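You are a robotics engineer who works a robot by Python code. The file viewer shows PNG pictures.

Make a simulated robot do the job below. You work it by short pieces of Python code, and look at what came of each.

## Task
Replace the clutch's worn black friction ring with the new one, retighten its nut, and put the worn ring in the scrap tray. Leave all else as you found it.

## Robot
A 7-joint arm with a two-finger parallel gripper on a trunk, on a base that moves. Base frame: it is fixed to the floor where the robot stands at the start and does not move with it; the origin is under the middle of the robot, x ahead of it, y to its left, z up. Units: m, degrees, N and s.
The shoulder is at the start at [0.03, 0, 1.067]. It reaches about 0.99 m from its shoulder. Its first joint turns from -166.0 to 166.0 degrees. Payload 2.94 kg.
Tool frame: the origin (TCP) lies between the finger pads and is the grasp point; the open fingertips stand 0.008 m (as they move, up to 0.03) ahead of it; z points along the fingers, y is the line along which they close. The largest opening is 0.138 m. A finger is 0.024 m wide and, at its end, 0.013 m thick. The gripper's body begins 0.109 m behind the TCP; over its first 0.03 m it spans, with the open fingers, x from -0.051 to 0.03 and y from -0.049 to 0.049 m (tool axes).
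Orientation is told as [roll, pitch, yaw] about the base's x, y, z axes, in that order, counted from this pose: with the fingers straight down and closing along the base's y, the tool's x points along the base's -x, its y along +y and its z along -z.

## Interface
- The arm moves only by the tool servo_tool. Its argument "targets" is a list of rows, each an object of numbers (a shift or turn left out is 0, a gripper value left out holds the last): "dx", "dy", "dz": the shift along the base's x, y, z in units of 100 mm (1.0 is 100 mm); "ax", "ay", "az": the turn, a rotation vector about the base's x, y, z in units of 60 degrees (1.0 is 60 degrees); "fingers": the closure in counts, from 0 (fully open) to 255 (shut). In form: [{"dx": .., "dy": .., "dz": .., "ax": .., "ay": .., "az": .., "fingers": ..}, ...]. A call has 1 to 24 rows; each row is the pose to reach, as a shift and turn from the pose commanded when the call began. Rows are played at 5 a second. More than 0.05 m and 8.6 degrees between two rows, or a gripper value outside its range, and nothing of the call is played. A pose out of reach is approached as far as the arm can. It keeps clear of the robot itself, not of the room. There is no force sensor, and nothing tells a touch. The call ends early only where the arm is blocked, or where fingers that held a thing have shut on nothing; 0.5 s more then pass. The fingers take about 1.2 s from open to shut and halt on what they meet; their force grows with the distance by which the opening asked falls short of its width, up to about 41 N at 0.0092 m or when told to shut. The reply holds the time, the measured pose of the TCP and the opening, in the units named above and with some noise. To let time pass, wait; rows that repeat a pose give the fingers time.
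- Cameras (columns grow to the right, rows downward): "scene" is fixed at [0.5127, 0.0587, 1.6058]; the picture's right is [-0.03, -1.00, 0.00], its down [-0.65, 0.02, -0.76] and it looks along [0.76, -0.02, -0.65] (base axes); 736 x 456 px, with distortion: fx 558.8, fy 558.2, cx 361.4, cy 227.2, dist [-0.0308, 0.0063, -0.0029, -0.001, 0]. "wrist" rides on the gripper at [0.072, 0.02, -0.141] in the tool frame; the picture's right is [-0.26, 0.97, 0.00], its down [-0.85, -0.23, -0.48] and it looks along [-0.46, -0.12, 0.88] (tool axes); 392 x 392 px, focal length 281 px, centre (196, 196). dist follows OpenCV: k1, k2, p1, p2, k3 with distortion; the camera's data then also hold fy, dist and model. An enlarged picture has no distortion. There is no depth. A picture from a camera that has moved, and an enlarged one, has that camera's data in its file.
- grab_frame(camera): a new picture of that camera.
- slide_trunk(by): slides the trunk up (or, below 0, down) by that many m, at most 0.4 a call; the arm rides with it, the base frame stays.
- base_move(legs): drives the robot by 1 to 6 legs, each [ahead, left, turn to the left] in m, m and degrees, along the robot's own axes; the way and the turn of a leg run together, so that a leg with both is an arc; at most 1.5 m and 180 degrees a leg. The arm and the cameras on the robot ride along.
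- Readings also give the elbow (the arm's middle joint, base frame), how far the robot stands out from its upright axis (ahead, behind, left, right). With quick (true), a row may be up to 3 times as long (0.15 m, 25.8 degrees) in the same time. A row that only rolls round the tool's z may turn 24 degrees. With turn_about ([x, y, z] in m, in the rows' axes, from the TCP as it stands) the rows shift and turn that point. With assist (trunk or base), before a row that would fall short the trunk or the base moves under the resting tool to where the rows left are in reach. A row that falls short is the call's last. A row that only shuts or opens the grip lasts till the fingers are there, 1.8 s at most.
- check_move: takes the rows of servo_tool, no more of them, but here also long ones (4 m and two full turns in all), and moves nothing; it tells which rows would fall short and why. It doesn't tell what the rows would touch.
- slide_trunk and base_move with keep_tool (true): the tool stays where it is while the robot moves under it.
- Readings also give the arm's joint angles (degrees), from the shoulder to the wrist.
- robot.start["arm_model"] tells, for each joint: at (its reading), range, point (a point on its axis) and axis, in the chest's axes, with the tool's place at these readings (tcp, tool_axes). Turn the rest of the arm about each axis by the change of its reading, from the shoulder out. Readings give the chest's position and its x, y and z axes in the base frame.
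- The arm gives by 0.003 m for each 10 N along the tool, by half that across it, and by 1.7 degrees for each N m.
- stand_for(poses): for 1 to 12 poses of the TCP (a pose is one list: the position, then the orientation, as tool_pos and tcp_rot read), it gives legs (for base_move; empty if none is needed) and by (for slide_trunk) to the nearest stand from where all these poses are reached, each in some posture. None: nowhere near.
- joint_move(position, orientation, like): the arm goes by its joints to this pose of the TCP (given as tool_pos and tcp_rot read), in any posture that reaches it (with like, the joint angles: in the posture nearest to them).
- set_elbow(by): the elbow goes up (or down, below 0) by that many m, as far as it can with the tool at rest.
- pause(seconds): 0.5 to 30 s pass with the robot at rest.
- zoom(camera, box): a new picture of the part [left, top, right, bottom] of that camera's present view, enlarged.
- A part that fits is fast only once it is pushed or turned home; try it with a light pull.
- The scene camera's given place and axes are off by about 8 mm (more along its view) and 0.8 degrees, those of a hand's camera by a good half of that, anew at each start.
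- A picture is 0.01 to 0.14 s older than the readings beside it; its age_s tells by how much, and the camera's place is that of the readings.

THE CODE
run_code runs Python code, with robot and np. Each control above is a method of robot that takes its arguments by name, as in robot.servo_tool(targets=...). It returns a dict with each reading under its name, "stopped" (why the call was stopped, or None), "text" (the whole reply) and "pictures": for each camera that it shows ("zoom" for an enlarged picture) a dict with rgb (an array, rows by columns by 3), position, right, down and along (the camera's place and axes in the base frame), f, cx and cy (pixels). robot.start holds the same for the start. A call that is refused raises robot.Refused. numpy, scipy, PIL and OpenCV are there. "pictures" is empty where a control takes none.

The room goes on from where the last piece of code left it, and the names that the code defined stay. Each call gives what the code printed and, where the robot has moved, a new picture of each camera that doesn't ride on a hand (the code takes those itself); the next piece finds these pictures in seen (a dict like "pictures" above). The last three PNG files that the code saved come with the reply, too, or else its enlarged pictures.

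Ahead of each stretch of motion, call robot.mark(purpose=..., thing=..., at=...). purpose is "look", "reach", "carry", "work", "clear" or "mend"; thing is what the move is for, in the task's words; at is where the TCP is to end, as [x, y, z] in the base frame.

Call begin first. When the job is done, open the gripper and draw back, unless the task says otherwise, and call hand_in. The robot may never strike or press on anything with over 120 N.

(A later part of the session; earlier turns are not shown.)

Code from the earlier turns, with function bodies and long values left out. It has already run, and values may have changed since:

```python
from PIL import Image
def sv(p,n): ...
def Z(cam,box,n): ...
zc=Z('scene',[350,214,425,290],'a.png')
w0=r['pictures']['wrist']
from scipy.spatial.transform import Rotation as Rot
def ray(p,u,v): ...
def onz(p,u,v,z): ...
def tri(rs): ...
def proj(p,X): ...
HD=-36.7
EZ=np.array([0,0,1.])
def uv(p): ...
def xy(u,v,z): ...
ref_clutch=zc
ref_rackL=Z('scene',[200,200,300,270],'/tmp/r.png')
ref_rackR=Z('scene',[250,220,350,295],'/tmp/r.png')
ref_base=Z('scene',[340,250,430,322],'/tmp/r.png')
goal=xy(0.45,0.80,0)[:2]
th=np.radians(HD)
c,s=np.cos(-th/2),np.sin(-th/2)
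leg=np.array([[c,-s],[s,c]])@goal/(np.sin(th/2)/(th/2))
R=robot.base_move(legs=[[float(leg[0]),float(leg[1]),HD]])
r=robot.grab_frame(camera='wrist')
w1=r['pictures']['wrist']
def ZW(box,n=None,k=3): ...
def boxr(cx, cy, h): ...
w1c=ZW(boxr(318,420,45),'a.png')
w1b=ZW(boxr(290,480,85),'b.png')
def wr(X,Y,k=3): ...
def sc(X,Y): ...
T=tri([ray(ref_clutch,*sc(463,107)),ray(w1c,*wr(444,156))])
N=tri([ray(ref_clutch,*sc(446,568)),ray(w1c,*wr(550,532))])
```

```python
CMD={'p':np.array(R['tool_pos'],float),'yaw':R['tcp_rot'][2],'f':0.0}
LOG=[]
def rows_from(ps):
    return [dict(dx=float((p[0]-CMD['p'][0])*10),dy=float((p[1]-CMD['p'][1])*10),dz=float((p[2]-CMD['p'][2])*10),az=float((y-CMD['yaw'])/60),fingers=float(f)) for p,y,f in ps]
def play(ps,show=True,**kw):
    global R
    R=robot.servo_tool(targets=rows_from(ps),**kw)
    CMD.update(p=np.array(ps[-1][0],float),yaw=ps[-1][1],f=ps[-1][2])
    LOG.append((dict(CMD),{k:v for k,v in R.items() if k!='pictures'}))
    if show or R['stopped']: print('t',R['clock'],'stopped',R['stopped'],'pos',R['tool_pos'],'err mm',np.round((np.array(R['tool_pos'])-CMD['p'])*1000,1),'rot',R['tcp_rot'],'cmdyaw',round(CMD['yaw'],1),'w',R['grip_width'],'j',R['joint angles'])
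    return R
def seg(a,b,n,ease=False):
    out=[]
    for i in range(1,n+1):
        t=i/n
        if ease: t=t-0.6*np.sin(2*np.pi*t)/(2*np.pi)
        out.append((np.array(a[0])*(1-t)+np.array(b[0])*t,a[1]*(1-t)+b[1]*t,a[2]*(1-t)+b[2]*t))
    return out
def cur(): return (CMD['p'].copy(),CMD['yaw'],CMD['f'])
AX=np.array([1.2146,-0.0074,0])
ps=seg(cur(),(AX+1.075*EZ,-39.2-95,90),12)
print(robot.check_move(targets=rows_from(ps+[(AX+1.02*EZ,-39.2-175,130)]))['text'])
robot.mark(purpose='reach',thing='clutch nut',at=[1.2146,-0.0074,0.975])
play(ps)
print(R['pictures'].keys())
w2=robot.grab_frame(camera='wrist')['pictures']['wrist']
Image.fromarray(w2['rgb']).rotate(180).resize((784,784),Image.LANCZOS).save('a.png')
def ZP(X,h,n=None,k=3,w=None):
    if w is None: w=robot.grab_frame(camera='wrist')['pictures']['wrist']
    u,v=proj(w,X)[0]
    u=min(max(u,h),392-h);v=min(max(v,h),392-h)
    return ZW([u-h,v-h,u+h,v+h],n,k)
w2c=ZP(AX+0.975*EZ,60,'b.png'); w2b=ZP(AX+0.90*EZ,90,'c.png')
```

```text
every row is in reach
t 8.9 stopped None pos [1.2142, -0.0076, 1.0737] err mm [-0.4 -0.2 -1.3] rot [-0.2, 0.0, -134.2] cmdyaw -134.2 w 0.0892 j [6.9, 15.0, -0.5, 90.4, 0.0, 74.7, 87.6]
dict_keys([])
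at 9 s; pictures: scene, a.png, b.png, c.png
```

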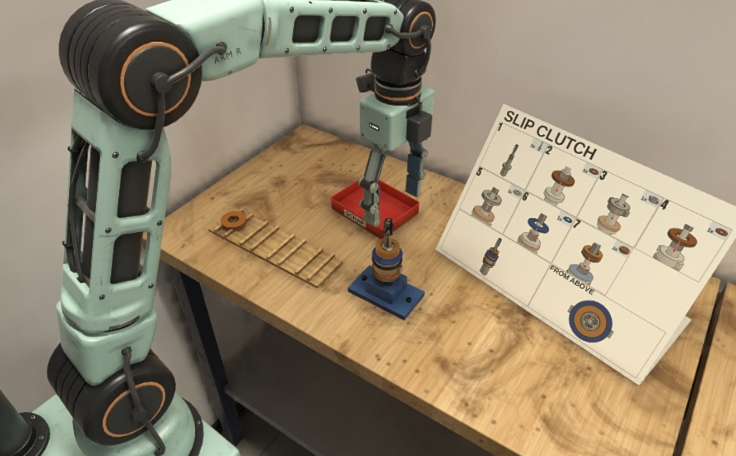

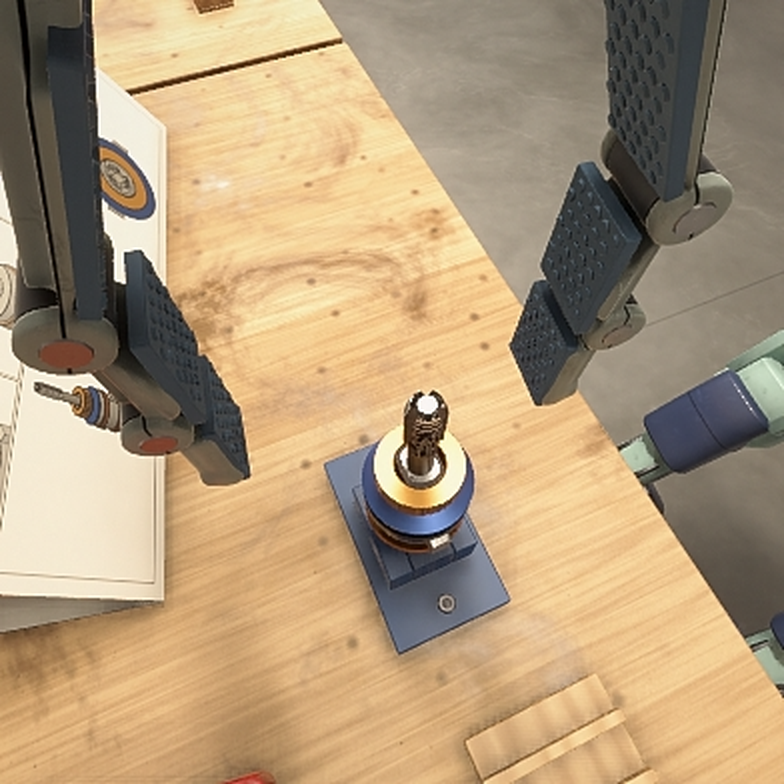

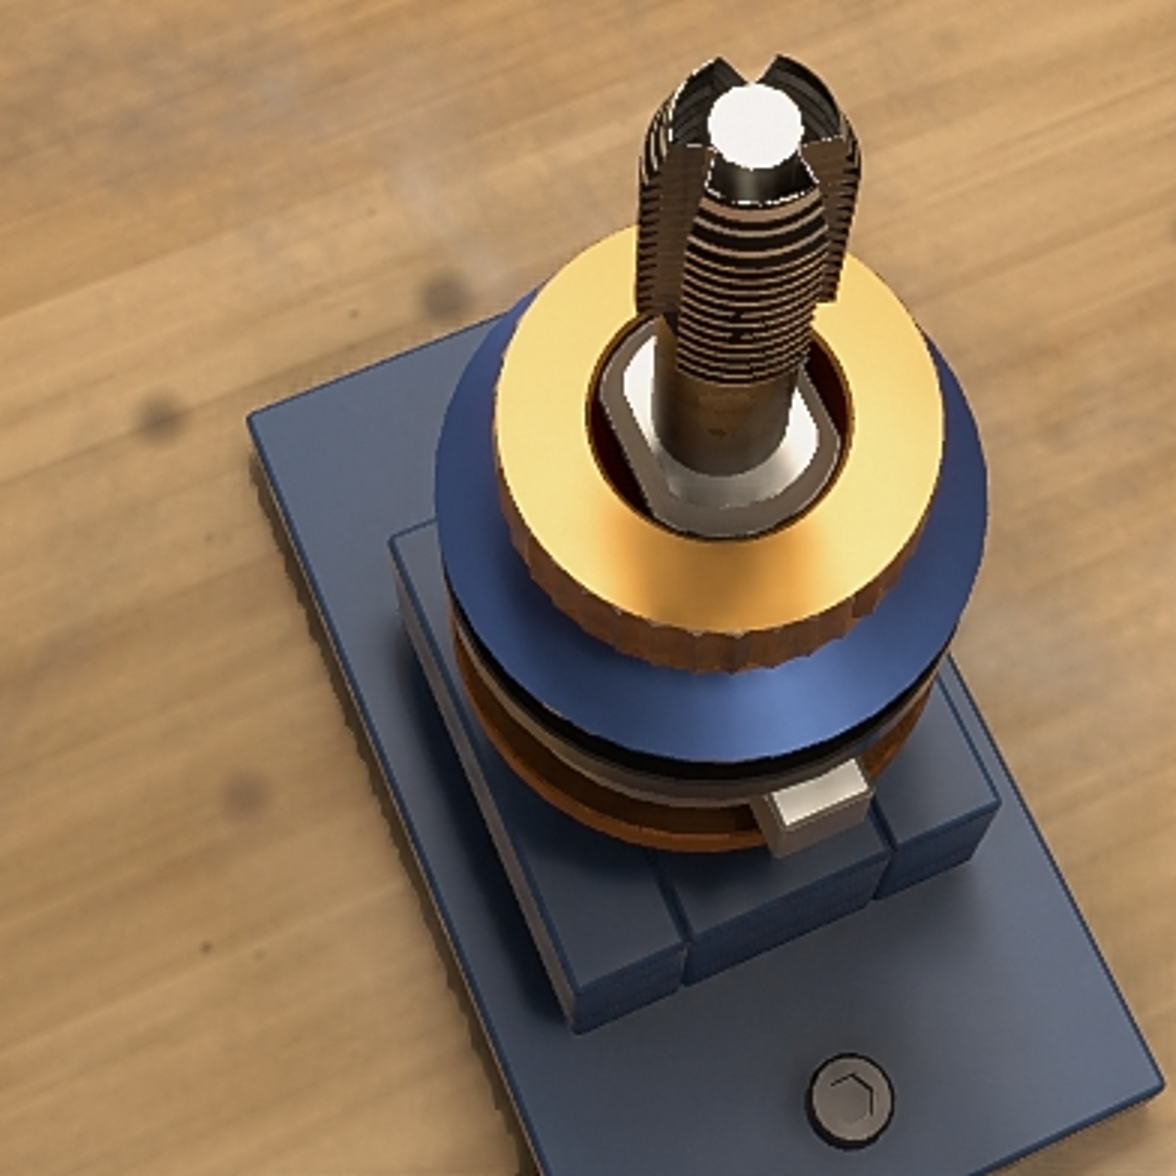

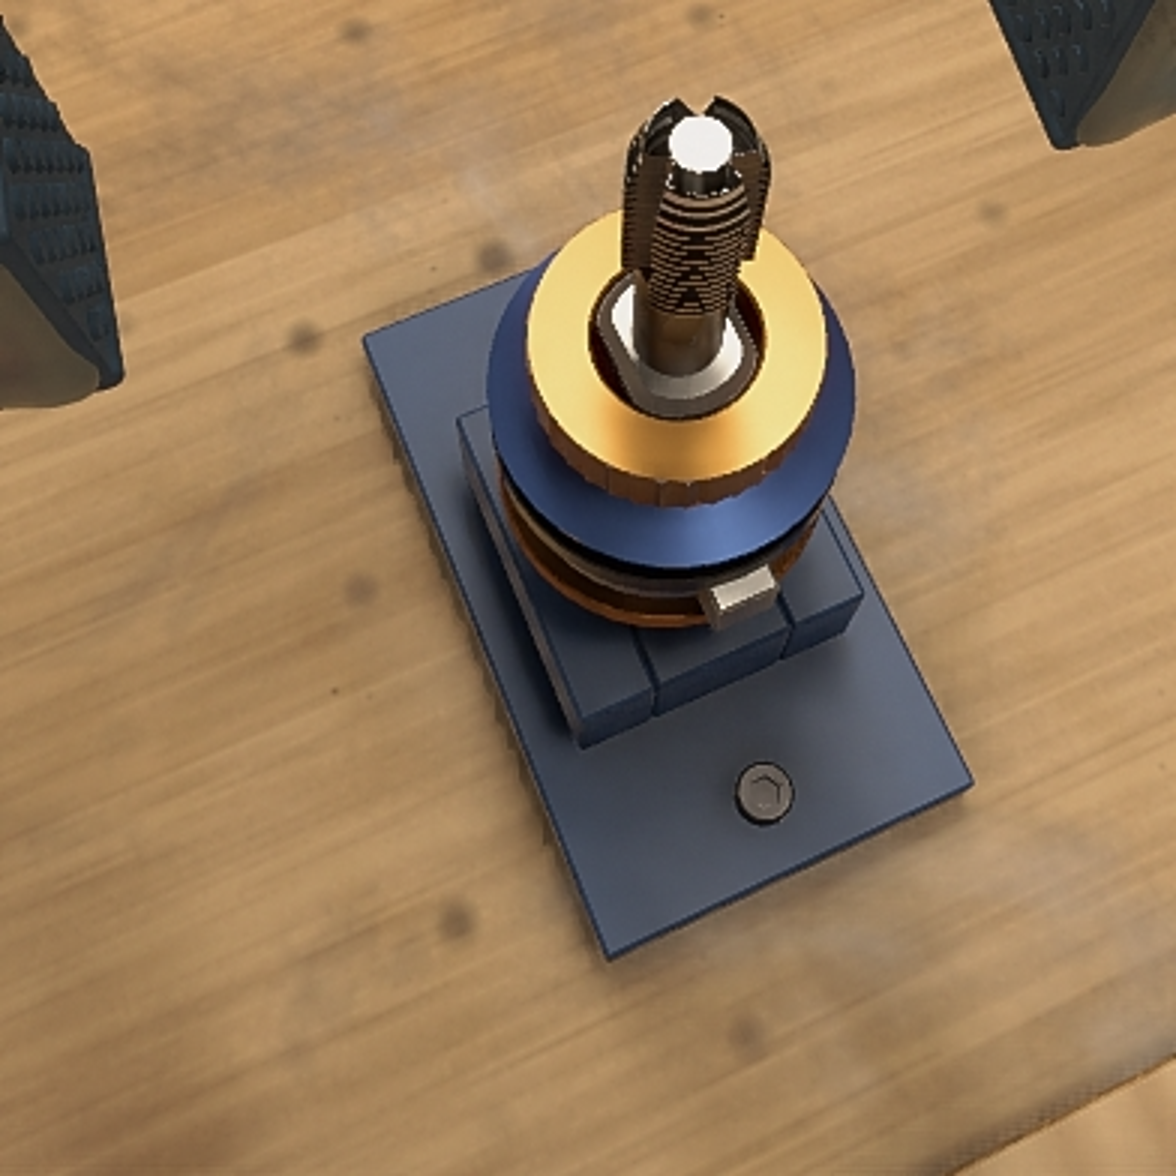

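```python
def toolR(rpy): return Rot.from_euler('xyz',rpy,degrees=True).as_matrix()@np.diag([-1,1,-1.])
def camR(p): 
    M=np.stack([p['right'],p['down'],p['along']],1);u_,s_,v_=np.linalg.svd(M);return u_@v_
for p,pos,rp in [(w0,robot.start['tool_pos'],robot.start['tcp_rot']),(w1,[1.1374,0.0173,1.1097],[0,-0.1,-39.2]),(w2,R['tool_pos'],R['tcp_rot'])]:
    Rt=toolR(rp); print(Rt.T@(p['position']-np.array(pos)),Rot.from_matrix(Rt.T@camR(p)).as_rotvec(degrees=True))
w2l=ZW(boxr(215,430,35),'a.png',2); w2r=ZW(boxr(545,350,35),'b.png',2)
s2g=Z('scene',[345,160,440,235],'c.png')
Image.fromarray(s2g['rgb']).resize((1472,908),Image.BICUBIC).save('c.png')
```

```text
[ 0.0707  0.0197 -0.1406] [-19.9457 -26.1059 102.8122]
[ 0.0712  0.0212 -0.1399] [-19.7887 -25.9558 102.7381]
[ 0.0742  0.0206 -0.1414] [-20.0055 -25.9553 102.7868]
at 9 s; pictures: a.png, b.png, c.png
```

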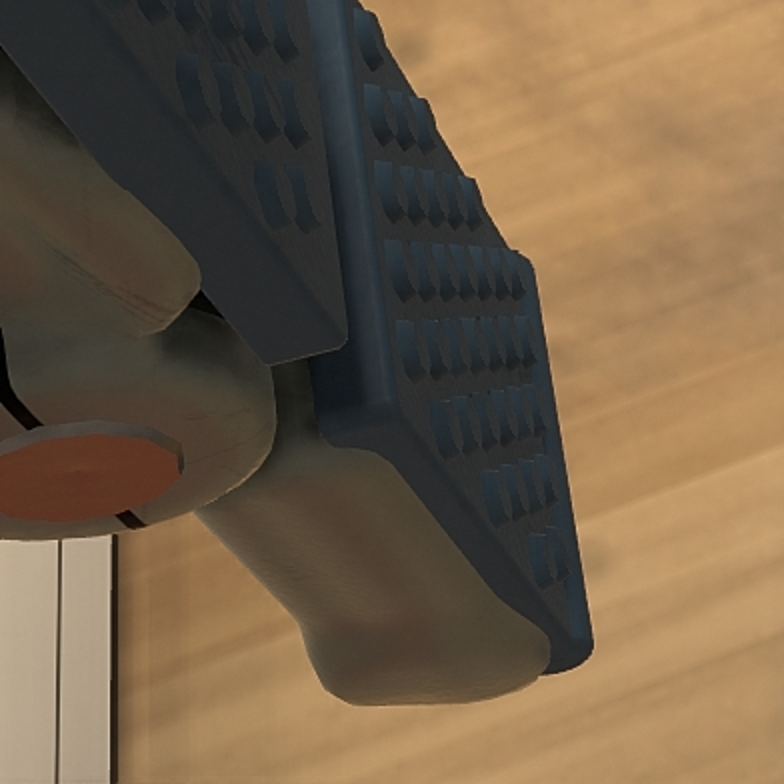

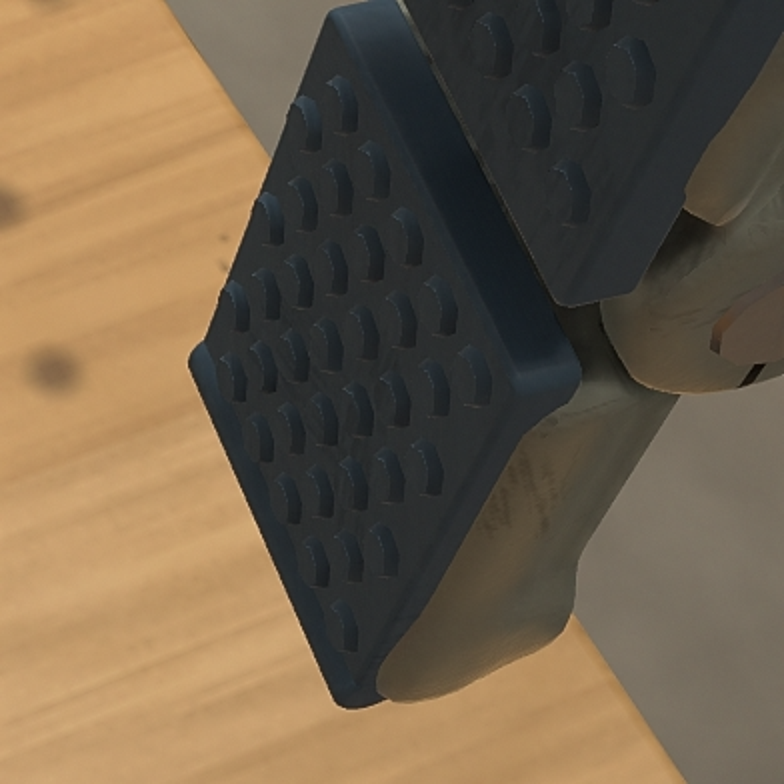

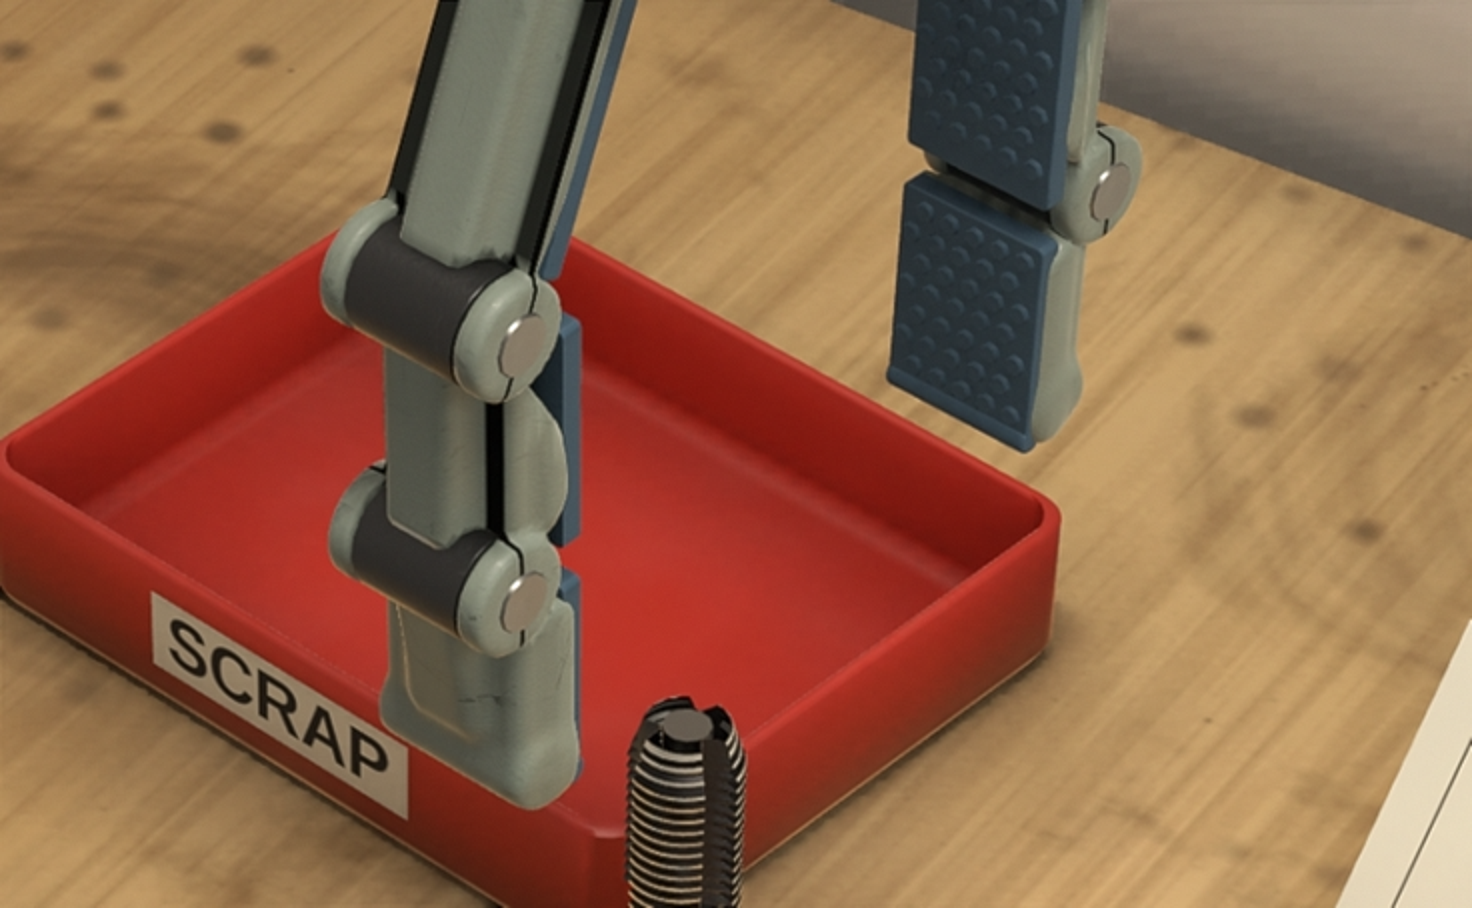

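```python
for p in [w2,w2c,w2b,w2l,w2r]: print(p['position'],p['along'])
MR=toolR([0,0,0]).T@camR(w0)   # provisional
print(MR.T)
MP=np.array([0.072,0.0196,-0.141])
def toolpose(p):
    Rt=camR(p)@MR.T; return p['position']-Rt@MP,Rt
def rpy(Rt): return Rot.from_matrix(Rt@np.diag([-1,1,-1.])).as_euler('xyz',degrees=True)
for p in [w0,w1,w2]:
    a,b=toolpose(p);print(a,rpy(b))
from scipy.optimize import least_squares
OBS=[]  # (name, view, pic, (u,v))
def ad(view,pic,conv,d):
    for k,v in d.items(): OBS.append((k,view,pic,conv(*v)))
h2=lambda X,Y:(X/2,Y/2); wr2=lambda X,Y: wr(X,Y,2)
ad('S',ref_clutch,sc,{'tap':(463,107)})
ad('S',ref_base,h2,{'bFL':(268,472),'bFR':(981,836),'bBR':(1234,523),'bBL':(537,188),'boltL':(475,337),'boltR':(1034,612),'s1':(381,80),'s2':(1316,556),'s3':(1178,744),'s4':(1240,698),'s5':(357,255),'kFL':(489,390),'kFR':(822,556),'kBR':(1016,330)})
ad('S',ref_rackR,h2,{'rFR':(942,793),'rBR':(1251,490),'r8FR':(843,708),'r8FL':(815,694),'r8BR':(1159,406),'r8BL':(1133,392)})
ad('w1',w1c,wr,{'tap':(444,156),'boltL':(231,1100),'boltR':(1099,830),'bBL':(57,852),'bBR':(1109,538),'kFR':(997,1030)})
ad('w1',w1b,wr,{'bFL':(474,846),'bFR':(1070,655),'rFR':(233,1082),'rBR':(172,673),'r8FR':(110,1114),'r8FL':(79,1120),'r8BR':(62,687),'r8BL':(32,692),'s1':(217,528),'s2':(982,324),'s3':(1050,490),'s4':(1045,436),'s5':(470,428),'kFL':(605,705)})
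ad('w2',w2c,wr,{'tap':(755,126),'boltL':(850,1098),'bBR':(247,415),'bFL':(1164,1088),'s1':(207,947),'s2':(157,417),'s3':(443,296),'s4':(354,314),'s5':(244,795),'kFL':(999,802),'kBR':(389,540)})
ad('w2',w2b,wr,{'bBL':(608,958)})
# fingertip pad corners: name -> (view, sx, sy, width)
FOBS=[('w2',w2l,wr2(592,655),1,1,0.0892),('w2',w2l,wr2(533,260),-1,1,0.0892),('w2',w2r,wr2(336,706),1,-1,0.0892),('w2',w2r,wr2(189,357),-1,-1,0.0892)]
FS=[('w2',s2g,h2(888,378),1,1,0.0892),('w2',s2g,h2(1027,450),-1,1,0.0892)]
VIEWS={'w1':w1,'w2':w2}
def corr(p,x):
    Rc=camR(p); R2=Rc@Rot.from_rotvec(x[3:6]).as_matrix()
    q=dict(p); q['position']=p['position']+Rc@x[:3]; q['right'],q['down'],q['along']=R2.T; return q
def BA(verbose=True):
    global XS,XW,PT,ZT,DV
    names=sorted({o[0] for o in OBS if len({q[1] for q in OBS if q[0]==o[0]})>1})
    vs=list(VIEWS); ws=sorted({o[5] for o in FOBS})
    P0=[tri([ray(o[2],*o[3]) for o in OBS if o[0]==n])[0] for n in names]
    x0=np.concatenate([np.zeros(12),np.ravel(P0),np.zeros(6*len(vs)),np.full(len(ws),0.02),[0.0115,0]])
    def un(x):
        i=12;P={n:x[i+3*j:i+3*j+3] for j,n in enumerate(names)};i+=3*len(names)
        D={n:x[i+6*j:i+6*j+6] for j,n in enumerate(vs)};i+=6*len(vs)
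        zt={w:x[i+j] for j,w in enumerate(ws)}
        return x[:6],x[6:12],P,D,zt,x[-2],x[-1]
    def res(x,det=False):
        xs,xw,P,D,zt,hw,dw=un(x);r=[];lab=[]
        def e(q,X,uv_,s):
            return (proj(q,X)[0]-uv_)/q['f']*np.linalg.norm(X-q['position'])/s
        for n,v,p,uv_ in OBS:
            if n in P: r.append(e(corr(p,xs if v=='S' else xw+D[v]),P[n],uv_,0.00025));lab.append((n,v))
        for L,isS in((FOBS,0),(FS,1)):
            for v,p,uv_,sx,sy,w in L:
                tp,Rt=toolpose(VIEWS[v]);X=tp+Rt@np.array([sx*hw,sy*(w/2+dw),zt[w]])
                r.append(e(corr(p,xs if isS else xw),X,uv_,0.0004));lab.append(('fing',v,isS))
        if det: return [(l,np.round(q*0.25,2)) for l,q in zip(lab,r) if np.linalg.norm(q)>2]
        r+= [xs[:3]/0.007,xs[3:]/np.radians(0.6),xw[:3]/0.004,xw[3:]/np.radians(0.4),[(hw-0.0115)/0.0005,dw/0.001]]
        for v in vs: r+=[D[v][:3]/0.0003,D[v][3:]/np.radians(0.04)]
        flat=[P[n][2] for n in ('bFL','bFR','bBR','bBL')]; r.append((flat-np.mean(flat))/0.0003)
        flat=[P[n][2] for n in P if n[0]=='s']; r.append((flat-np.mean(flat))/0.0003)
        r.append((P['tap'][:2]-(P['boltL'][:2]+P['boltR'][:2])/2)/0.0003)
        return np.concatenate(r)
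    s=least_squares(res,x0,loss='soft_l1',x_scale=0.001)
    XS,XW,PT,DV,ZT,hw,dw=un(s.x)
    C=np.linalg.inv(s.jac.T@s.jac);i=12+3*names.index('tap')
    print('cost',s.cost,'XS',XS[:3]*1000,np.degrees(XS[3:]),'XW',XW[:3]*1000,np.degrees(XW[3:]),'hw,dw',hw,dw,'ZT',ZT)
    print('tap',PT['tap'],'sd',np.sqrt(np.diag(C))[i:i+3]*1000)
    print(res(s.x,True)); print({v:(np.round(DV[v][:3]*1000,2)) for v in vs})
    if verbose:
        for n in names: print(n,PT[n],uv(PT[n]))
BA()
```

```text
[1.2811 0.0309 1.215 ] [-0.4111 -0.2417 -0.879 ]
[1.2811 0.0309 1.215 ] [-0.4111 -0.2417 -0.879 ]
[1.2811 0.0309 1.215 ] [-0.4111 -0.2417 -0.879 ]
[1.2811 0.0309 1.215 ] [-0.4111 -0.2417 -0.879 ]
[1.2811 0.0309 1.215 ] [-0.4111 -0.2417 -0.879 ]
[[-0.2616  0.9652 -0.0001]
 [-0.8482 -0.2299 -0.4772]
 [-0.4606 -0.1247  0.8788]]
[ 0.424 -0.088  1.108] [0. 0. 0.]
[1.1386 0.0183 1.1084] [ -0.005    0.0864 -39.2057]
[ 1.2168 -0.0068  1.074 ] [  -0.079     0.0392 -134.2346]
cost 654.3124342252927 XS [ 36.9062 -35.7081 805.7923] [28.2402  0.974   0.0512] XW [ -0.2217   9.8644 157.4207] [-0.4981 -0.1303 -0.0002] hw,dw 7.470870804018092e-05 -0.04914746043254929 ZT {0.0892: np.float64(-0.022410473117619647)}
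tap [1.148  0.0055 1.1063] sd [ 1.3819  1.7988 34.8741]
[(('fing', 'w2', 0), array([0.03, 1.49])), (('fing', 'w2', 0), array([0.12, 1.47])), (('fing', 'w2', 1), array([ 0.69, -0.04])), (('fing', 'w2', 1), array([-0.13, -0.49]))]
{'w1': array([ 0.08,  1.35, 10.58]), 'w2': array([-45.54,  50.17,  -0.39])}
bBL [1.148  0.0056 1.1061] [0.9171 0.6905 1.1061]
bBR [1.1479 0.0054 1.106 ] [0.9171 0.6904 1.106 ]
bFL [1.1479 0.0056 1.106 ] [0.917  0.6905 1.106 ]
bFR [1.1477 0.0055 1.106 ] [0.9169 0.6903 1.106 ]
boltL [1.148  0.0056 1.1061] [0.9171 0.6905 1.1061]
boltR [1.1479 0.0054 1.106 ] [0.9171 0.6903 1.106 ]
kBR [1.148  0.0055 1.1061] [0.9171 0.6904 1.1061]
kFL [1.1479 0.0056 1.106 ] [0.9171 0.6905 1.106 ]
kFR [1.1478 0.0055 1.1061] [0.917  0.6904 1.1061]
r8BL [1.1481 0.0058 1.1062] [0.917  0.6908 1.1062]
r8BR [1.1481 0.0058 1.1062] [0.917  0.6908 1.1062]
r8FL [1.1479 0.0059 1.1061] [0.9168 0.6908 1.1061]
r8FR [1.1479 0.0059 1.1061] [0.9168 0.6908 1.1061]
rBR [1.148  0.0058 1.1061] [0.917  0.6907 1.1061]
rFR [1.1479 0.0059 1.1061] [0.9169 0.6907 1.1061]
s1 [1.148  0.0056 1.1062] [0.9171 0.6906 1.1062]
s2 [1.1479 0.0054 1.106 ] [0.9171 0.6903 1.106 ]
s3 [1.1479 0.0054 1.106 ] [0.9171 0.6903 1.106 ]
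s4 [1.1479 0.0054 1.106 ] [0.9171 0.6903 1.106 ]
s5 [1.148  0.0056 1.1061] [0.9171 0.6905 1.1061]
tap [1.148  0.0055 1.1063] [0.9172 0.6905 1.1063]
at 9 s; pictures: none, as the robot has not moved
```

```python
def BA(verbose=True,sp=0.0005,sr=0.08):
    global XS,XW,PT,ZT,DV
    names=sorted({o[0] for o in OBS if len({q[1] for q in OBS if q[0]==o[0]})>1})
    vs=list(VIEWS); ws=sorted({o[5] for o in FOBS})
    P0=[tri([ray(o[2],*o[3]) for o in OBS if o[0]==n])[0] for n in names]; PI=dict(zip(names,P0))
    x0=np.concatenate([np.zeros(12),np.ravel(P0),np.zeros(6*len(vs)),np.full(len(ws),0.02),[0.0115,0]])
    def un(x):
        i=12;P={n:x[i+3*j:i+3*j+3] for j,n in enumerate(names)};i+=3*len(names)
        D={n:x[i+6*j:i+6*j+6] for j,n in enumerate(vs)};i+=6*len(vs)
        zt={w:x[i+j] for j,w in enumerate(ws)}
        return x[:6],x[6:12],P,D,zt,x[-2],x[-1]
    def res(x,det=False):
        xs,xw,P,D,zt,hw,dw=un(x);r=[];lab=[]
        cams={v:corr(corr(VIEWS[v],D[v]),xw) for v in vs};cams['S']=corr(ref_clutch,xs)
        tps={v:toolpose(corr(VIEWS[v],D[v])) for v in vs}
        def e(c,p,X,uv_,s,d):
            q=X-c['position'];z=q@c['along']
            return (np.array([q@c['right']/z-(uv_[0]-p['cx'])/p['f'],q@c['down']/z-(uv_[1]-p['cy'])/p['f']]))*d/s
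        for n,v,p,uv_ in OBS:
            if n in P: r.append(e(cams[v],p,P[n],uv_,0.00012 if n in('tap','boltL','boltR') else 0.00025,np.linalg.norm(PI[n]-p['position'])));lab.append((n,v))
        for L,isS in((FOBS,0),(FS,1)):
            for v,p,uv_,sx,sy,w in L:
                tp,Rt=tps[v];X=tp+Rt@np.array([sx*hw,sy*(w/2+dw),zt[w]])
                r.append(e(cams['S' if isS else v],p,X,uv_,0.0004,0.9 if isS else 0.18));lab.append(('fing',v,isS))
        if det: return [(l,np.round(q,1)) for l,q in zip(lab,r) if np.linalg.norm(q)>2]
        r+= [xs[:3]/0.007,xs[3:]/np.radians(0.6),xw[:3]/0.004,xw[3:]/np.radians(0.4),[(hw-0.0115)/0.0005,dw/0.001]]
        for v in vs: r+=[D[v][:3]/sp,D[v][3:]/np.radians(sr)]
        flat=[P[n][2] for n in ('bFL','bFR','bBR','bBL')]; r.append((flat-np.mean(flat))/0.0003)
        flat=[P[n][2] for n in P if n[0]=='s']; r.append((flat-np.mean(flat))/0.0002)
        r.append((P['tap'][:2]-(P['boltL'][:2]+P['boltR'][:2])/2)/0.0003)
        return np.concatenate(r)
    s=least_squares(res,x0,x_scale=0.001)
    XS,XW,PT,DV,ZT,hw,dw=un(s.x)
    C=np.linalg.inv(s.jac.T@s.jac);i=12+3*names.index('tap')
    print('cost',s.cost,'XS',XS[:3]*1000,np.degrees(XS[3:]),'XW',XW[:3]*1000,np.degrees(XW[3:]),'hw,dw',hw,dw,'ZT',ZT)
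    print('tap',PT['tap'],'sd',np.sqrt(np.diag(C))[i:i+3]*1000)
    print(res(s.x,True)); print({v:(np.round(camR(VIEWS[v])@DV[v][:3]*1000,2)) for v in vs})
    if verbose:
        for n in names: print(n,PT[n],uv(PT[n]))
BA()
```

```text
cost 64271.16797357295 XS [-66.1315  34.0215 214.4577] [12.5656  8.4923 -5.2398] XW [ -1.0648  14.4127 -58.7253] [-13.4748  -0.7093  -2.3711] hw,dw 0.009871682103390903 -0.008399274124636926 ZT {0.0892: np.float64(-0.09486140397237523)}
tap [ 1.1897 -0.0059  1.1675] sd [0.4107 0.4041 3.7411]
[(('tap', 'S'), array([14.9, 25.2])), (('bFL', 'S'), array([-18.3,  -9.9])), (('bFR', 'S'), array([  4.9, -11.2])), (('bBR', 'S'), array([-3.2,  6.4])), (('bBL', 'S'), array([-38.6,  15.4])), (('boltL', 'S'), array([-52. ,   6.9])), (('boltR', 'S'), array([ 2.2, -2.9])), (('s1', 'S'), array([72.3,  9.2])), (('s2', 'S'), array([-6.2, -6. ])), (('s3', 'S'), array([  4.8, -22.4])), (('s4', 'S'), array([  2.3, -17.5])), (('s5', 'S'), array([155.3, -23.7])), (('kFL', 'S'), array([-13.1,  -3.5])), (('kFR', 'S'), array([ 3.2, -1.3])), (('kBR', 'S'), array([-13.7,   3.9])), (('rFR', 'S'), array([-2.7, -0.1])), (('rBR', 'S'), array([-13.4,   1.6])), (('r8FR', 'S'), array([-3.9, -0.4])), (('r8FL', 'S'), array([-2.1, -0.3])), (('r8BR', 'S'), array([-14. ,   0.9])), (('r8BL', 'S'), array([-13.6,   0.7])), (('tap', 'w1'), array([23.1, 11. ])), (('boltL', 'w1'), array([ 24.1, -12.7])), (('boltR', 'w1'), array([ 4.1, -4.5])), (('bBL', 'w1'), array([24., -8.])), (('bBR', 'w1'), array([ 7., -6.])), (('kFR', 'w1'), array([ 1.5, -2.9])), (('bFL', 'w1'), array([  1.4, -13. ])), (('bFR', 'w1'), array([-2.6, -7.2])), (('rBR', 'w1'), array([-6.1,  8.4])), (('r8FR', 'w1'), array([-1.9,  1.8])), (('r8BR', 'w1'), array([-6.4,  8. ])), (('r8BL', 'w1'), array([-6.2,  7.6])),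 (('s1', 'w1'), array([-92.2,  58.5])), (('s2', 'w1'), array([ 8.1, -2.6])), (('s3', 'w1'), array([-9.7, -0.4])), (('s4', 'w1'), array([-3.6, -0.6])), (('s5', 'w1'), array([-12.6, -25.5])), (('kFL', 'w1'), array([-0.5, -6.7])), (('tap', 'w2'), array([-9.9, 16.2])), (('boltL', 'w2'), array([50. , 47.1])), (('bBR', 'w2'), array([8.4, 8.4])), (('bFL', 'w2'), array([23.4, 14.2])), (('s1', 'w2'), array([-106.1, -135.7])), (('s2', 'w2'), array([ 3.9, 20.2])), (('s3', 'w2'), array([-9.2, -2.1])), (('s4', 'w2'), array([-6.1,  4.9])), (('s5', 'w2'), array([ -95.1, -107.6])), (('kFL', 'w2'), array([15. ,  9.1])), (('kBR', 'w2'), array([10.4,  9.9])), (('bBL', 'w2'), array([37.7, 37.4])), (('fing', 'w2', 0), array([12.8, 11.2])), (('fing', 'w2', 0), array([8., 7.])), (('fing', 'w2', 0), array([-0.7, -3.9])), (('fing', 'w2', 0), array([ 1.8, -9.6])), (('fing', 'w2', 1), array([-18.2,   2.1])), (('fing', 'w2', 1), array([-6.7,  0.3]))]
{'w1': array([ 7.16, -4.04, -9.2 ]), 'w2': array([-7.89,  3.72, 10.05])}
bBL [1.2252 0.0056 1.0846] [0.979  0.7367 1.0846]
bBR [ 1.18   -0.0612  1.0848] [0.9827 0.6561 1.0848]
bFL [1.1856 0.0311 1.0812] [0.932  0.7335 1.0812]
bFR [ 1.1424 -0.0333  1.0786] [0.9359 0.656  1.0786]
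boltL [1.201  0.012  1.0851] [0.9558 0.7274 1.0851]
boltR [ 1.1661 -0.0404  1.0844] [0.9591 0.6644 1.0844]
kBR [ 1.1898 -0.0376  1.098 ] [0.9764 0.6809 1.098 ]
kFL [1.1797 0.0125 1.0948] [0.9384 0.7151 1.0948]
kFR [ 1.1599 -0.0185  1.093 ] [0.941  0.6783 1.093 ]
r8BL [1.2348 0.0471 1.0952] [0.9619 0.7757 1.0952]
r8BR [1.2327 0.0446 1.095 ] [0.9617 0.7725 1.095 ]
r8FL [1.2008 0.0758 1.0789] [0.9175 0.7784 1.0789]
r8FR [1.1985 0.0734 1.0791] [0.9171 0.7751 1.0791]
rBR [1.2278 0.0347 1.089 ] [0.9637 0.7616 1.089 ]
rFR [1.1924 0.0632 1.0742] [0.9183 0.7633 1.0742]
s1 [1.2313 0.0032 1.0945] [0.9853 0.7384 1.0945]
s2 [ 1.1818 -0.0694  1.083 ] [0.9891 0.6506 1.083 ]
s3 [ 1.1568 -0.0534  1.0818] [0.9594 0.6486 1.0818]
s4 [ 1.1628 -0.0599  1.0821] [0.9681 0.6469 1.0821]
s5 [ 1.2172 -0.0077  1.091 ] [0.9806 0.7212 1.091 ]
tap [ 1.1897 -0.0059  1.1675] [0.9573 0.7063 1.1675]
at 9 s; pictures: none, as the robot has not moved
```

```python
OBS=[o for o in OBS if not(o[0]=='s5' or (o[0]=='s1' and o[1]=='w2'))]
for n in sorted({o[0] for o in OBS}):
    t=tri([ray(o[2],*o[3]) for o in OBS if o[0]==n]);print(n,t[0],np.round(np.array(t[1])*1000,1))
BA()
```

```text
bBL [1.2641 0.024  0.8708] [5.1 7.8 3.5]
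bBR [ 1.1927 -0.0733  0.8724] [5.5 7.7 3.9]
bFL [1.2076 0.065  0.8705] [5.  8.1 4.1]
bFR [ 1.1453 -0.0353  0.8556] [3.2 3.2]
boltL [1.2281 0.0343 0.8761] [5.  7.7 3.7]
boltR [ 1.1822 -0.0459  0.8607] [3.5 3.5]
kBR [ 1.2002 -0.0415  0.8978] [1.7 1.7]
kFL [1.1958 0.0334 0.8995] [5.5 8.3 4.2]
kFR [ 1.1732 -0.0145  0.8828] [3.5 3.5]
r8BL [1.3243 0.0943 0.8411] [0.7 0.7]
r8BR [1.3188 0.0899 0.843 ] [0.8 0.8]
r8FL [1.2493 0.1441 0.8486] [0.8 0.8]
r8FR [1.2448 0.1396 0.8501] [0.9 0.9]
rBR [1.3049 0.0744 0.8371] [1.3 1.3]
rFR [1.2321 0.1234 0.8437] [0.2 0.2]
s1 [1.3256 0.0451 0.8286] [2.3 2.3]
s2 [ 1.1962 -0.0867  0.8615] [5.7 7.7 3.9]
s3 [ 1.1615 -0.063   0.861 ] [5.4 7.7 4.3]
s4 [ 1.1697 -0.0725  0.8609] [5.3 7.5 4. ]
tap [ 1.1993 -0.0034  1.0373] [6.9 7.9 3.1]
cost 22.713714012475855 XS [ -0.3471 -11.0105  -0.6717] [-0.0874 -0.1635  0.0521] XW [-1.8724 -6.0741 -0.0303] [ 0.1163  0.1126 -0.1491] hw,dw 0.011974466311731395 0.000270324678732763 ZT {0.0892: np.float64(0.01928871269149843)}
tap [1.202  0.0005 1.0387] sd [0.4657 0.438  4.068 ]
[]
{'w1': array([0.27, 0.09, 0.25]), 'w2': array([-0.3 , -0.09, -0.29])}
bBL [1.2651 0.0285 0.8758] [0.9973 0.7789 0.8758]
bBR [ 1.195  -0.0683  0.8759] [0.9989 0.6594 0.8759]
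bFL [1.2092 0.0688 0.8756] [0.9284 0.7778 0.8756]
bFR [ 1.1392 -0.0276  0.8756] [0.9299 0.6587 0.8756]
boltL [1.2295 0.0386 0.8809] [0.9628 0.7657 0.8809]
boltR [ 1.1743 -0.0376  0.8811] [0.964  0.6717 0.8811]
kBR [ 1.2068 -0.0368  0.9039] [0.9895 0.6917 0.9039]
kFL [1.1977 0.0376 0.9038] [0.9378 0.7459 0.9038]
kFR [ 1.1649 -0.0071  0.9041] [0.9382 0.6905 0.9041]
r8BL [1.2967 0.0969 0.88  ] [0.9818 0.8526 0.88  ]
r8BR [1.2921 0.0927 0.8812] [0.9806 0.8465 0.8812]
r8FL [1.2321 0.1439 0.8796] [0.9019 0.8517 0.8796]
r8FR [1.2279 0.1397 0.8809] [0.901  0.8459 0.8809]
rBR [1.2811 0.0784 0.8731] [0.9803 0.8285 0.8731]
rFR [1.2168 0.1245 0.8736] [0.9012 0.827  0.8736]
s1 [1.3006 0.051  0.8649] [1.0122 0.8182 0.8649]
s2 [ 1.1985 -0.0815  0.865 ] [1.0096 0.6509 0.865 ]
s3 [ 1.164  -0.058   0.8649] [0.9679 0.6492 0.8649]
s4 [ 1.1722 -0.0674  0.8648] [0.9801 0.6465 0.8648]
tap [1.202  0.0005 1.0387] [0.9634 0.7188 1.0387]
at 9 s; pictures: none, as the robot has not moved
```

```python
AX=np.array([1.2020,0.0005,0])
OFF=np.array([0.0018,0.0007,-0.001])  # camera-derived pose minus my commanded pose
play(seg(cur(),(AX+1.025*EZ-OFF,-211,140),10))
w3=robot.grab_frame(camera='wrist')['pictures']['wrist']
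a,b=toolpose(w3);print(a,rpy(b),(a-CMD['p'])*1000)
Image.fromarray(w3['rgb']).rotate(180).resize((784,784),Image.LANCZOS).save('a.png')
w3c=ZP(AX+1.005*EZ,75,'b.png',w=corr(w3,XW)); w3b=ZP(AX+0.88*EZ,85,'c.png',w=corr(w3,XW))
```

```text
t 11.4 stopped None pos [1.2024, 0.0, 1.0244] err mm [ 2.2  0.2 -1.6] rot [0.0, 0.0, 148.9] cmdyaw -211.0 w 0.0616 j [-1.5, 14.9, -11.3, 99.1, 3.1, 66.2, 161.2]
[ 1.2029 -0.0009  1.0244] [  0.1269   0.1789 148.9499] [ 2.7423 -0.6665 -1.5672]
at 11 s; pictures: scene, a.png, b.png, c.png
```

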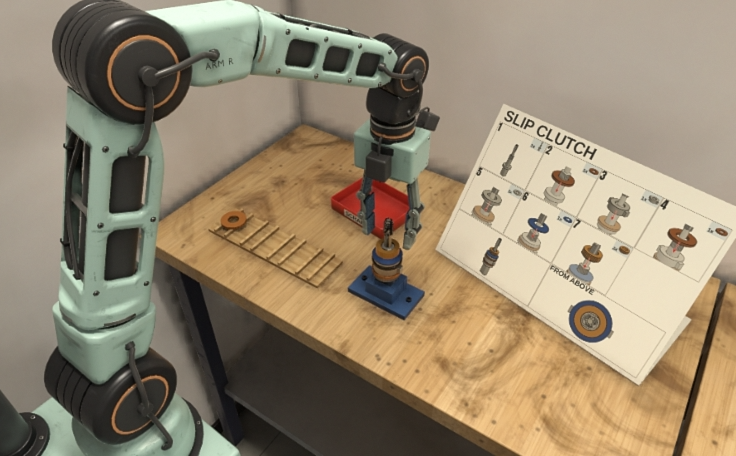

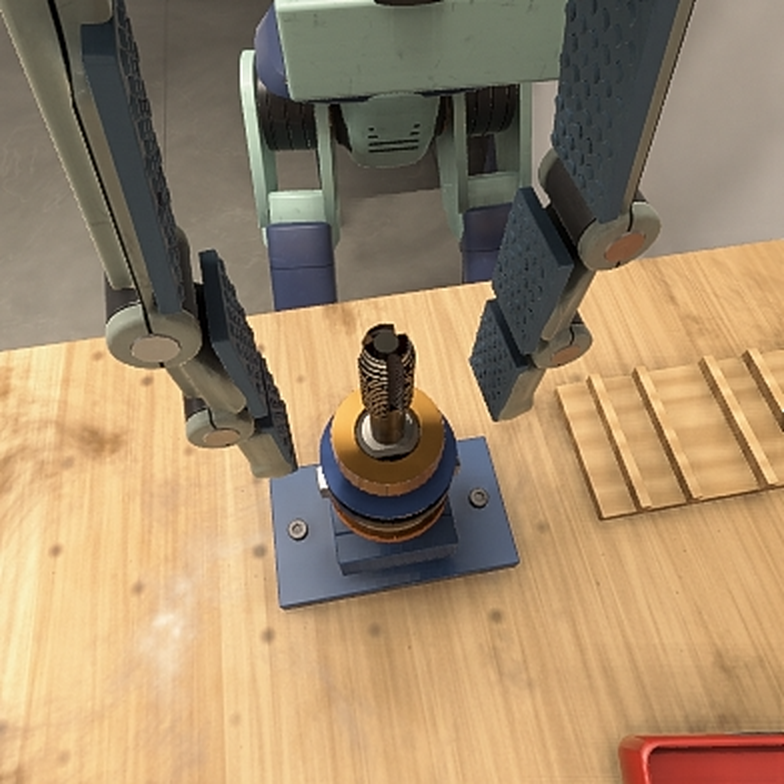

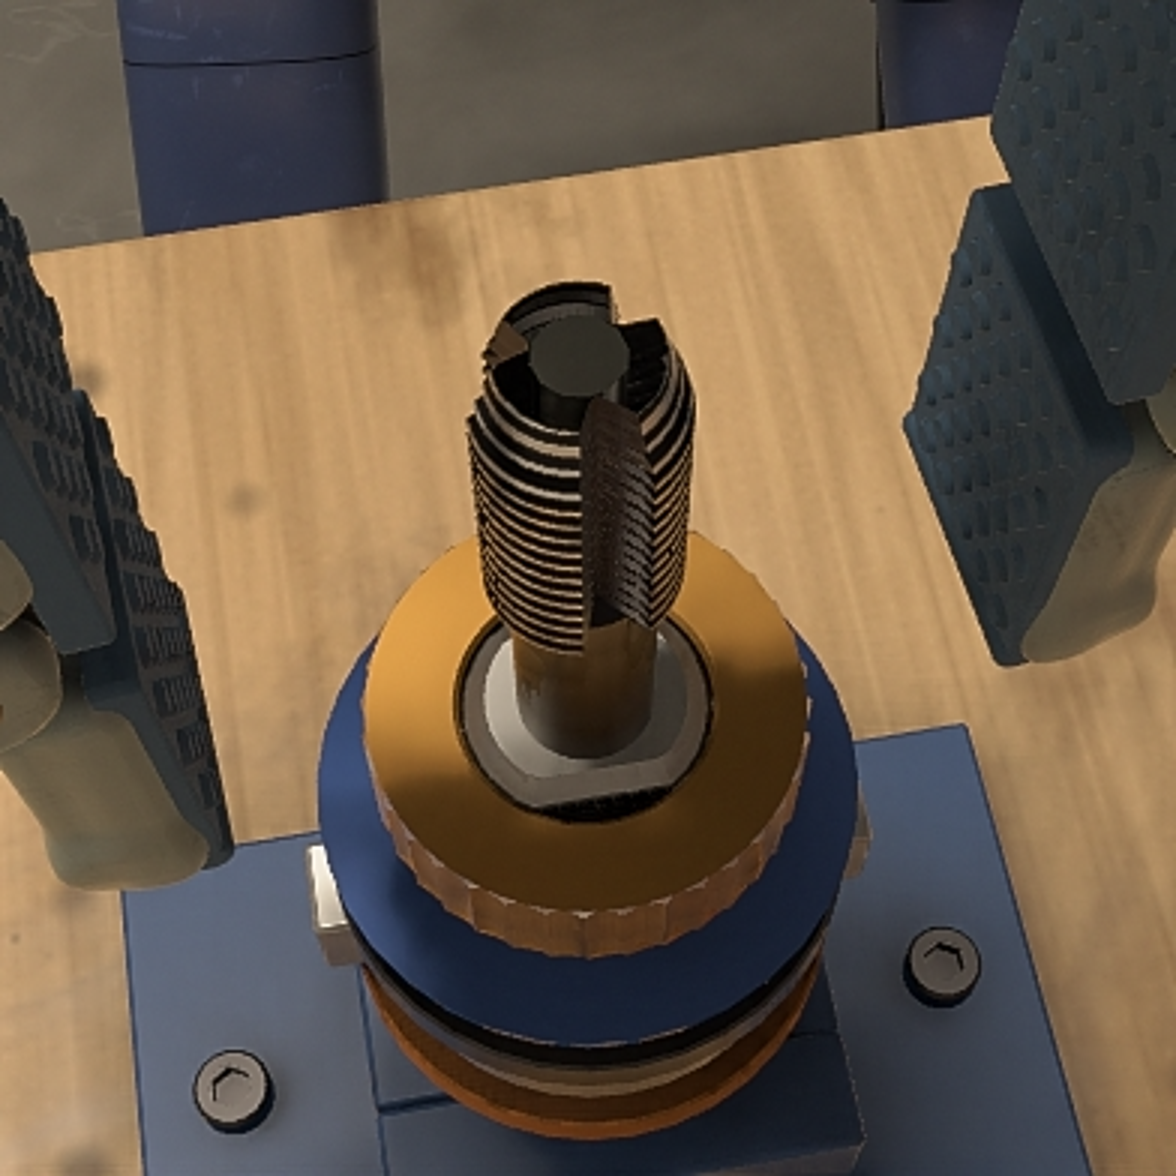

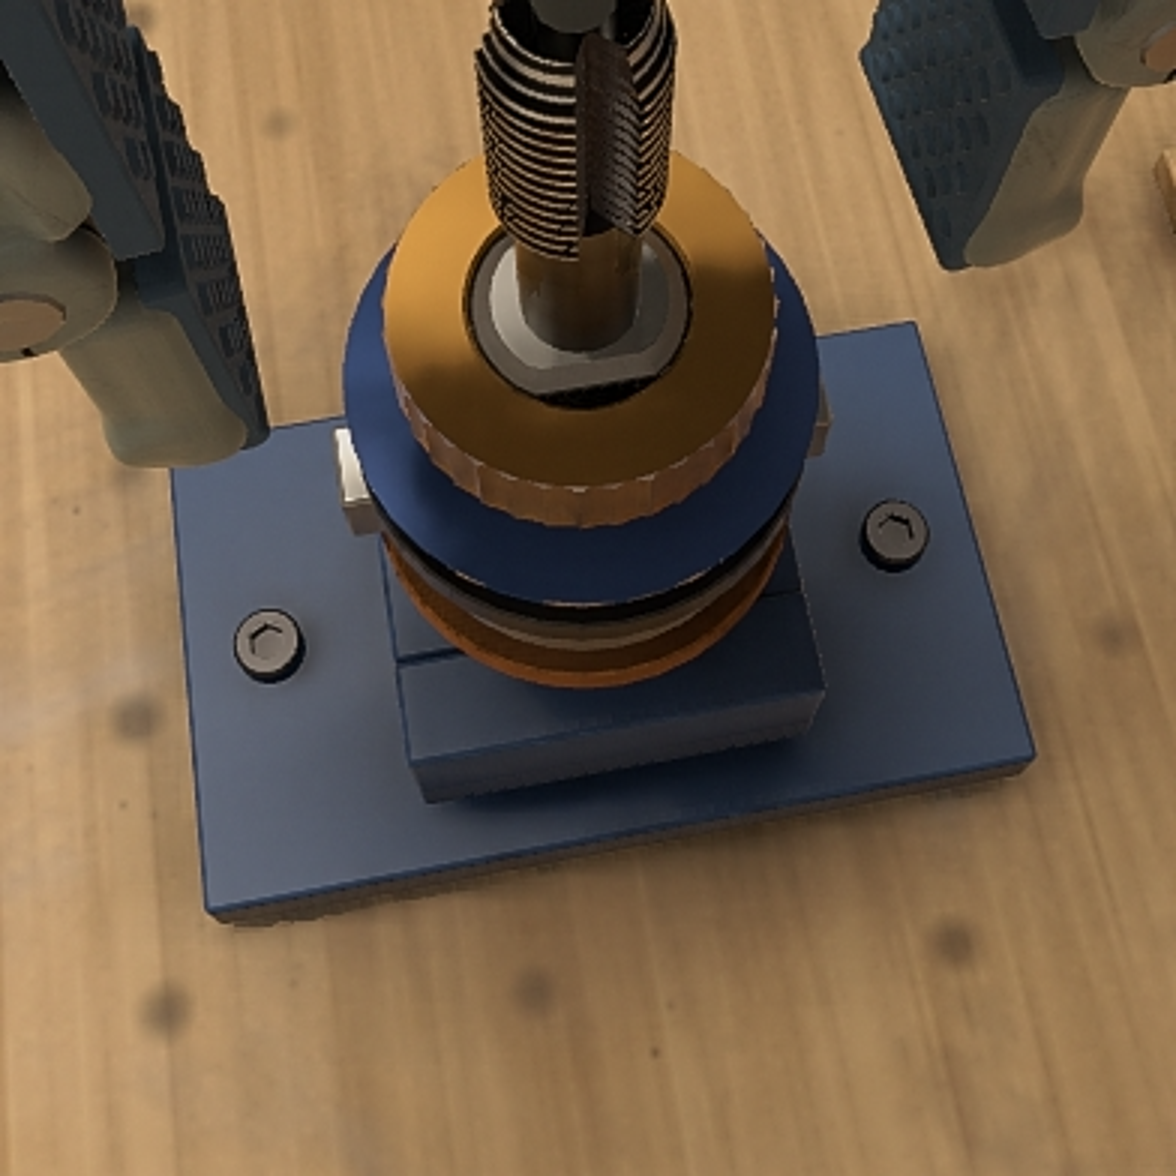

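```python
VIEWS['w3']=w3
ad('w3',w3c,wr,{'tap':(579,356),'boltR':(233,1088),'boltL':(944,961),'bFL':(966,723)})
ad('w3',w3b,wr,{'bBR':(207,911),'bBL':(1036,756),'s2':(165,1011),'s3':(134,718),'s4':(123,805),'kBR':(412,765),'s6':(952,942),'s7':(655,1052)})
ad('w2',w2b,wr,{'s6':(455,920),'s7':(334,691)}); ad('w1',w1b,wr,{'s6':(470,428)})
FOBS+=[('w3',w3c,wr(233,856),1,1,0.0616),('w3',w3c,wr(182,585),-1,1,0.0616),('w3',w3c,wr(998,664),1,-1,0.0616),('w3',w3c,wr(903,424),-1,-1,0.0616)]
w3r=ZW(boxr(660,435,62),'a.png')
def ZS(box,n):
    p=robot.zoom(camera='scene',box=[float(b) for b in box])['pictures']['zoom']
    if n: Image.fromarray(p['rgb']).resize((1472,908),Image.BICUBIC).save(n)
    return p
s3g=ZS([350,205,425,281],'b.png')
BA()
```

```text
cost 30.14113890409127 XS [ -0.1598 -11.372   -1.4651] [-0.1307 -0.1725  0.0545] XW [-1.8954 -6.0814  0.2394] [ 0.1609  0.1278 -0.1756] hw,dw 0.011982211102008396 0.0003658758723847109 ZT {0.0616: np.float64(0.023164163557626825), 0.0892: np.float64(0.01968684129192137)}
tap [1.2018 0.0005 1.0384] sd [0.3505 0.3379 3.7985]
[(('kFL', 'w1'), array([-0.9, -1.9]))]
{'w1': array([ 0.23, -0.02,  0.25]), 'w2': array([-0.37, -0.11, -0.24]), 'w3': array([ 0.11,  0.14, -0.06])}
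bBL [1.265  0.0285 0.8753] [0.9972 0.7788 0.8753]
bBR [ 1.1949 -0.0684  0.8753] [0.9989 0.6593 0.8753]
bFL [1.2089 0.0689 0.8752] [0.9281 0.7777 0.8752]
bFR [ 1.1391 -0.0277  0.8751] [0.9298 0.6585 0.8751]
boltL [1.2294 0.0386 0.8804] [0.9627 0.7656 0.8804]
boltR [ 1.1744 -0.0378  0.8803] [0.9642 0.6716 0.8803]
kBR [ 1.2067 -0.0369  0.9033] [0.9896 0.6916 0.9033]
kFL [1.1975 0.0375 0.9033] [0.9377 0.7458 0.9033]
kFR [ 1.1648 -0.0072  0.9035] [0.9382 0.6904 0.9035]
r8BL [1.2966 0.0969 0.8795] [0.9816 0.8526 0.8795]
r8BR [1.292  0.0928 0.8807] [0.9804 0.8465 0.8807]
r8FL [1.2319 0.144  0.8791] [0.9017 0.8516 0.8791]
r8FR [1.2278 0.1398 0.8803] [0.9009 0.8458 0.8803]
rBR [1.281  0.0784 0.8725] [0.9802 0.8284 0.8725]
rFR [1.2166 0.1246 0.8731] [0.901  0.827  0.8731]
s1 [1.3005 0.0511 0.8643] [1.0122 0.8181 0.8643]
s2 [ 1.1984 -0.0816  0.8643] [1.0096 0.6508 0.8643]
s3 [ 1.1638 -0.0582  0.8643] [0.9679 0.6489 0.8643]
s4 [ 1.1721 -0.0676  0.8642] [0.9802 0.6463 0.8642]
s6 [1.2728 0.0028 0.8643] [1.0188 0.7629 0.8643]
s7 [ 1.2518 -0.0373  0.8643] [1.0259 0.7182 0.8643]
tap [1.2018 0.0005 1.0384] [0.9633 0.7186 1.0384]
at 11 s; pictures: a.png, b.png
```

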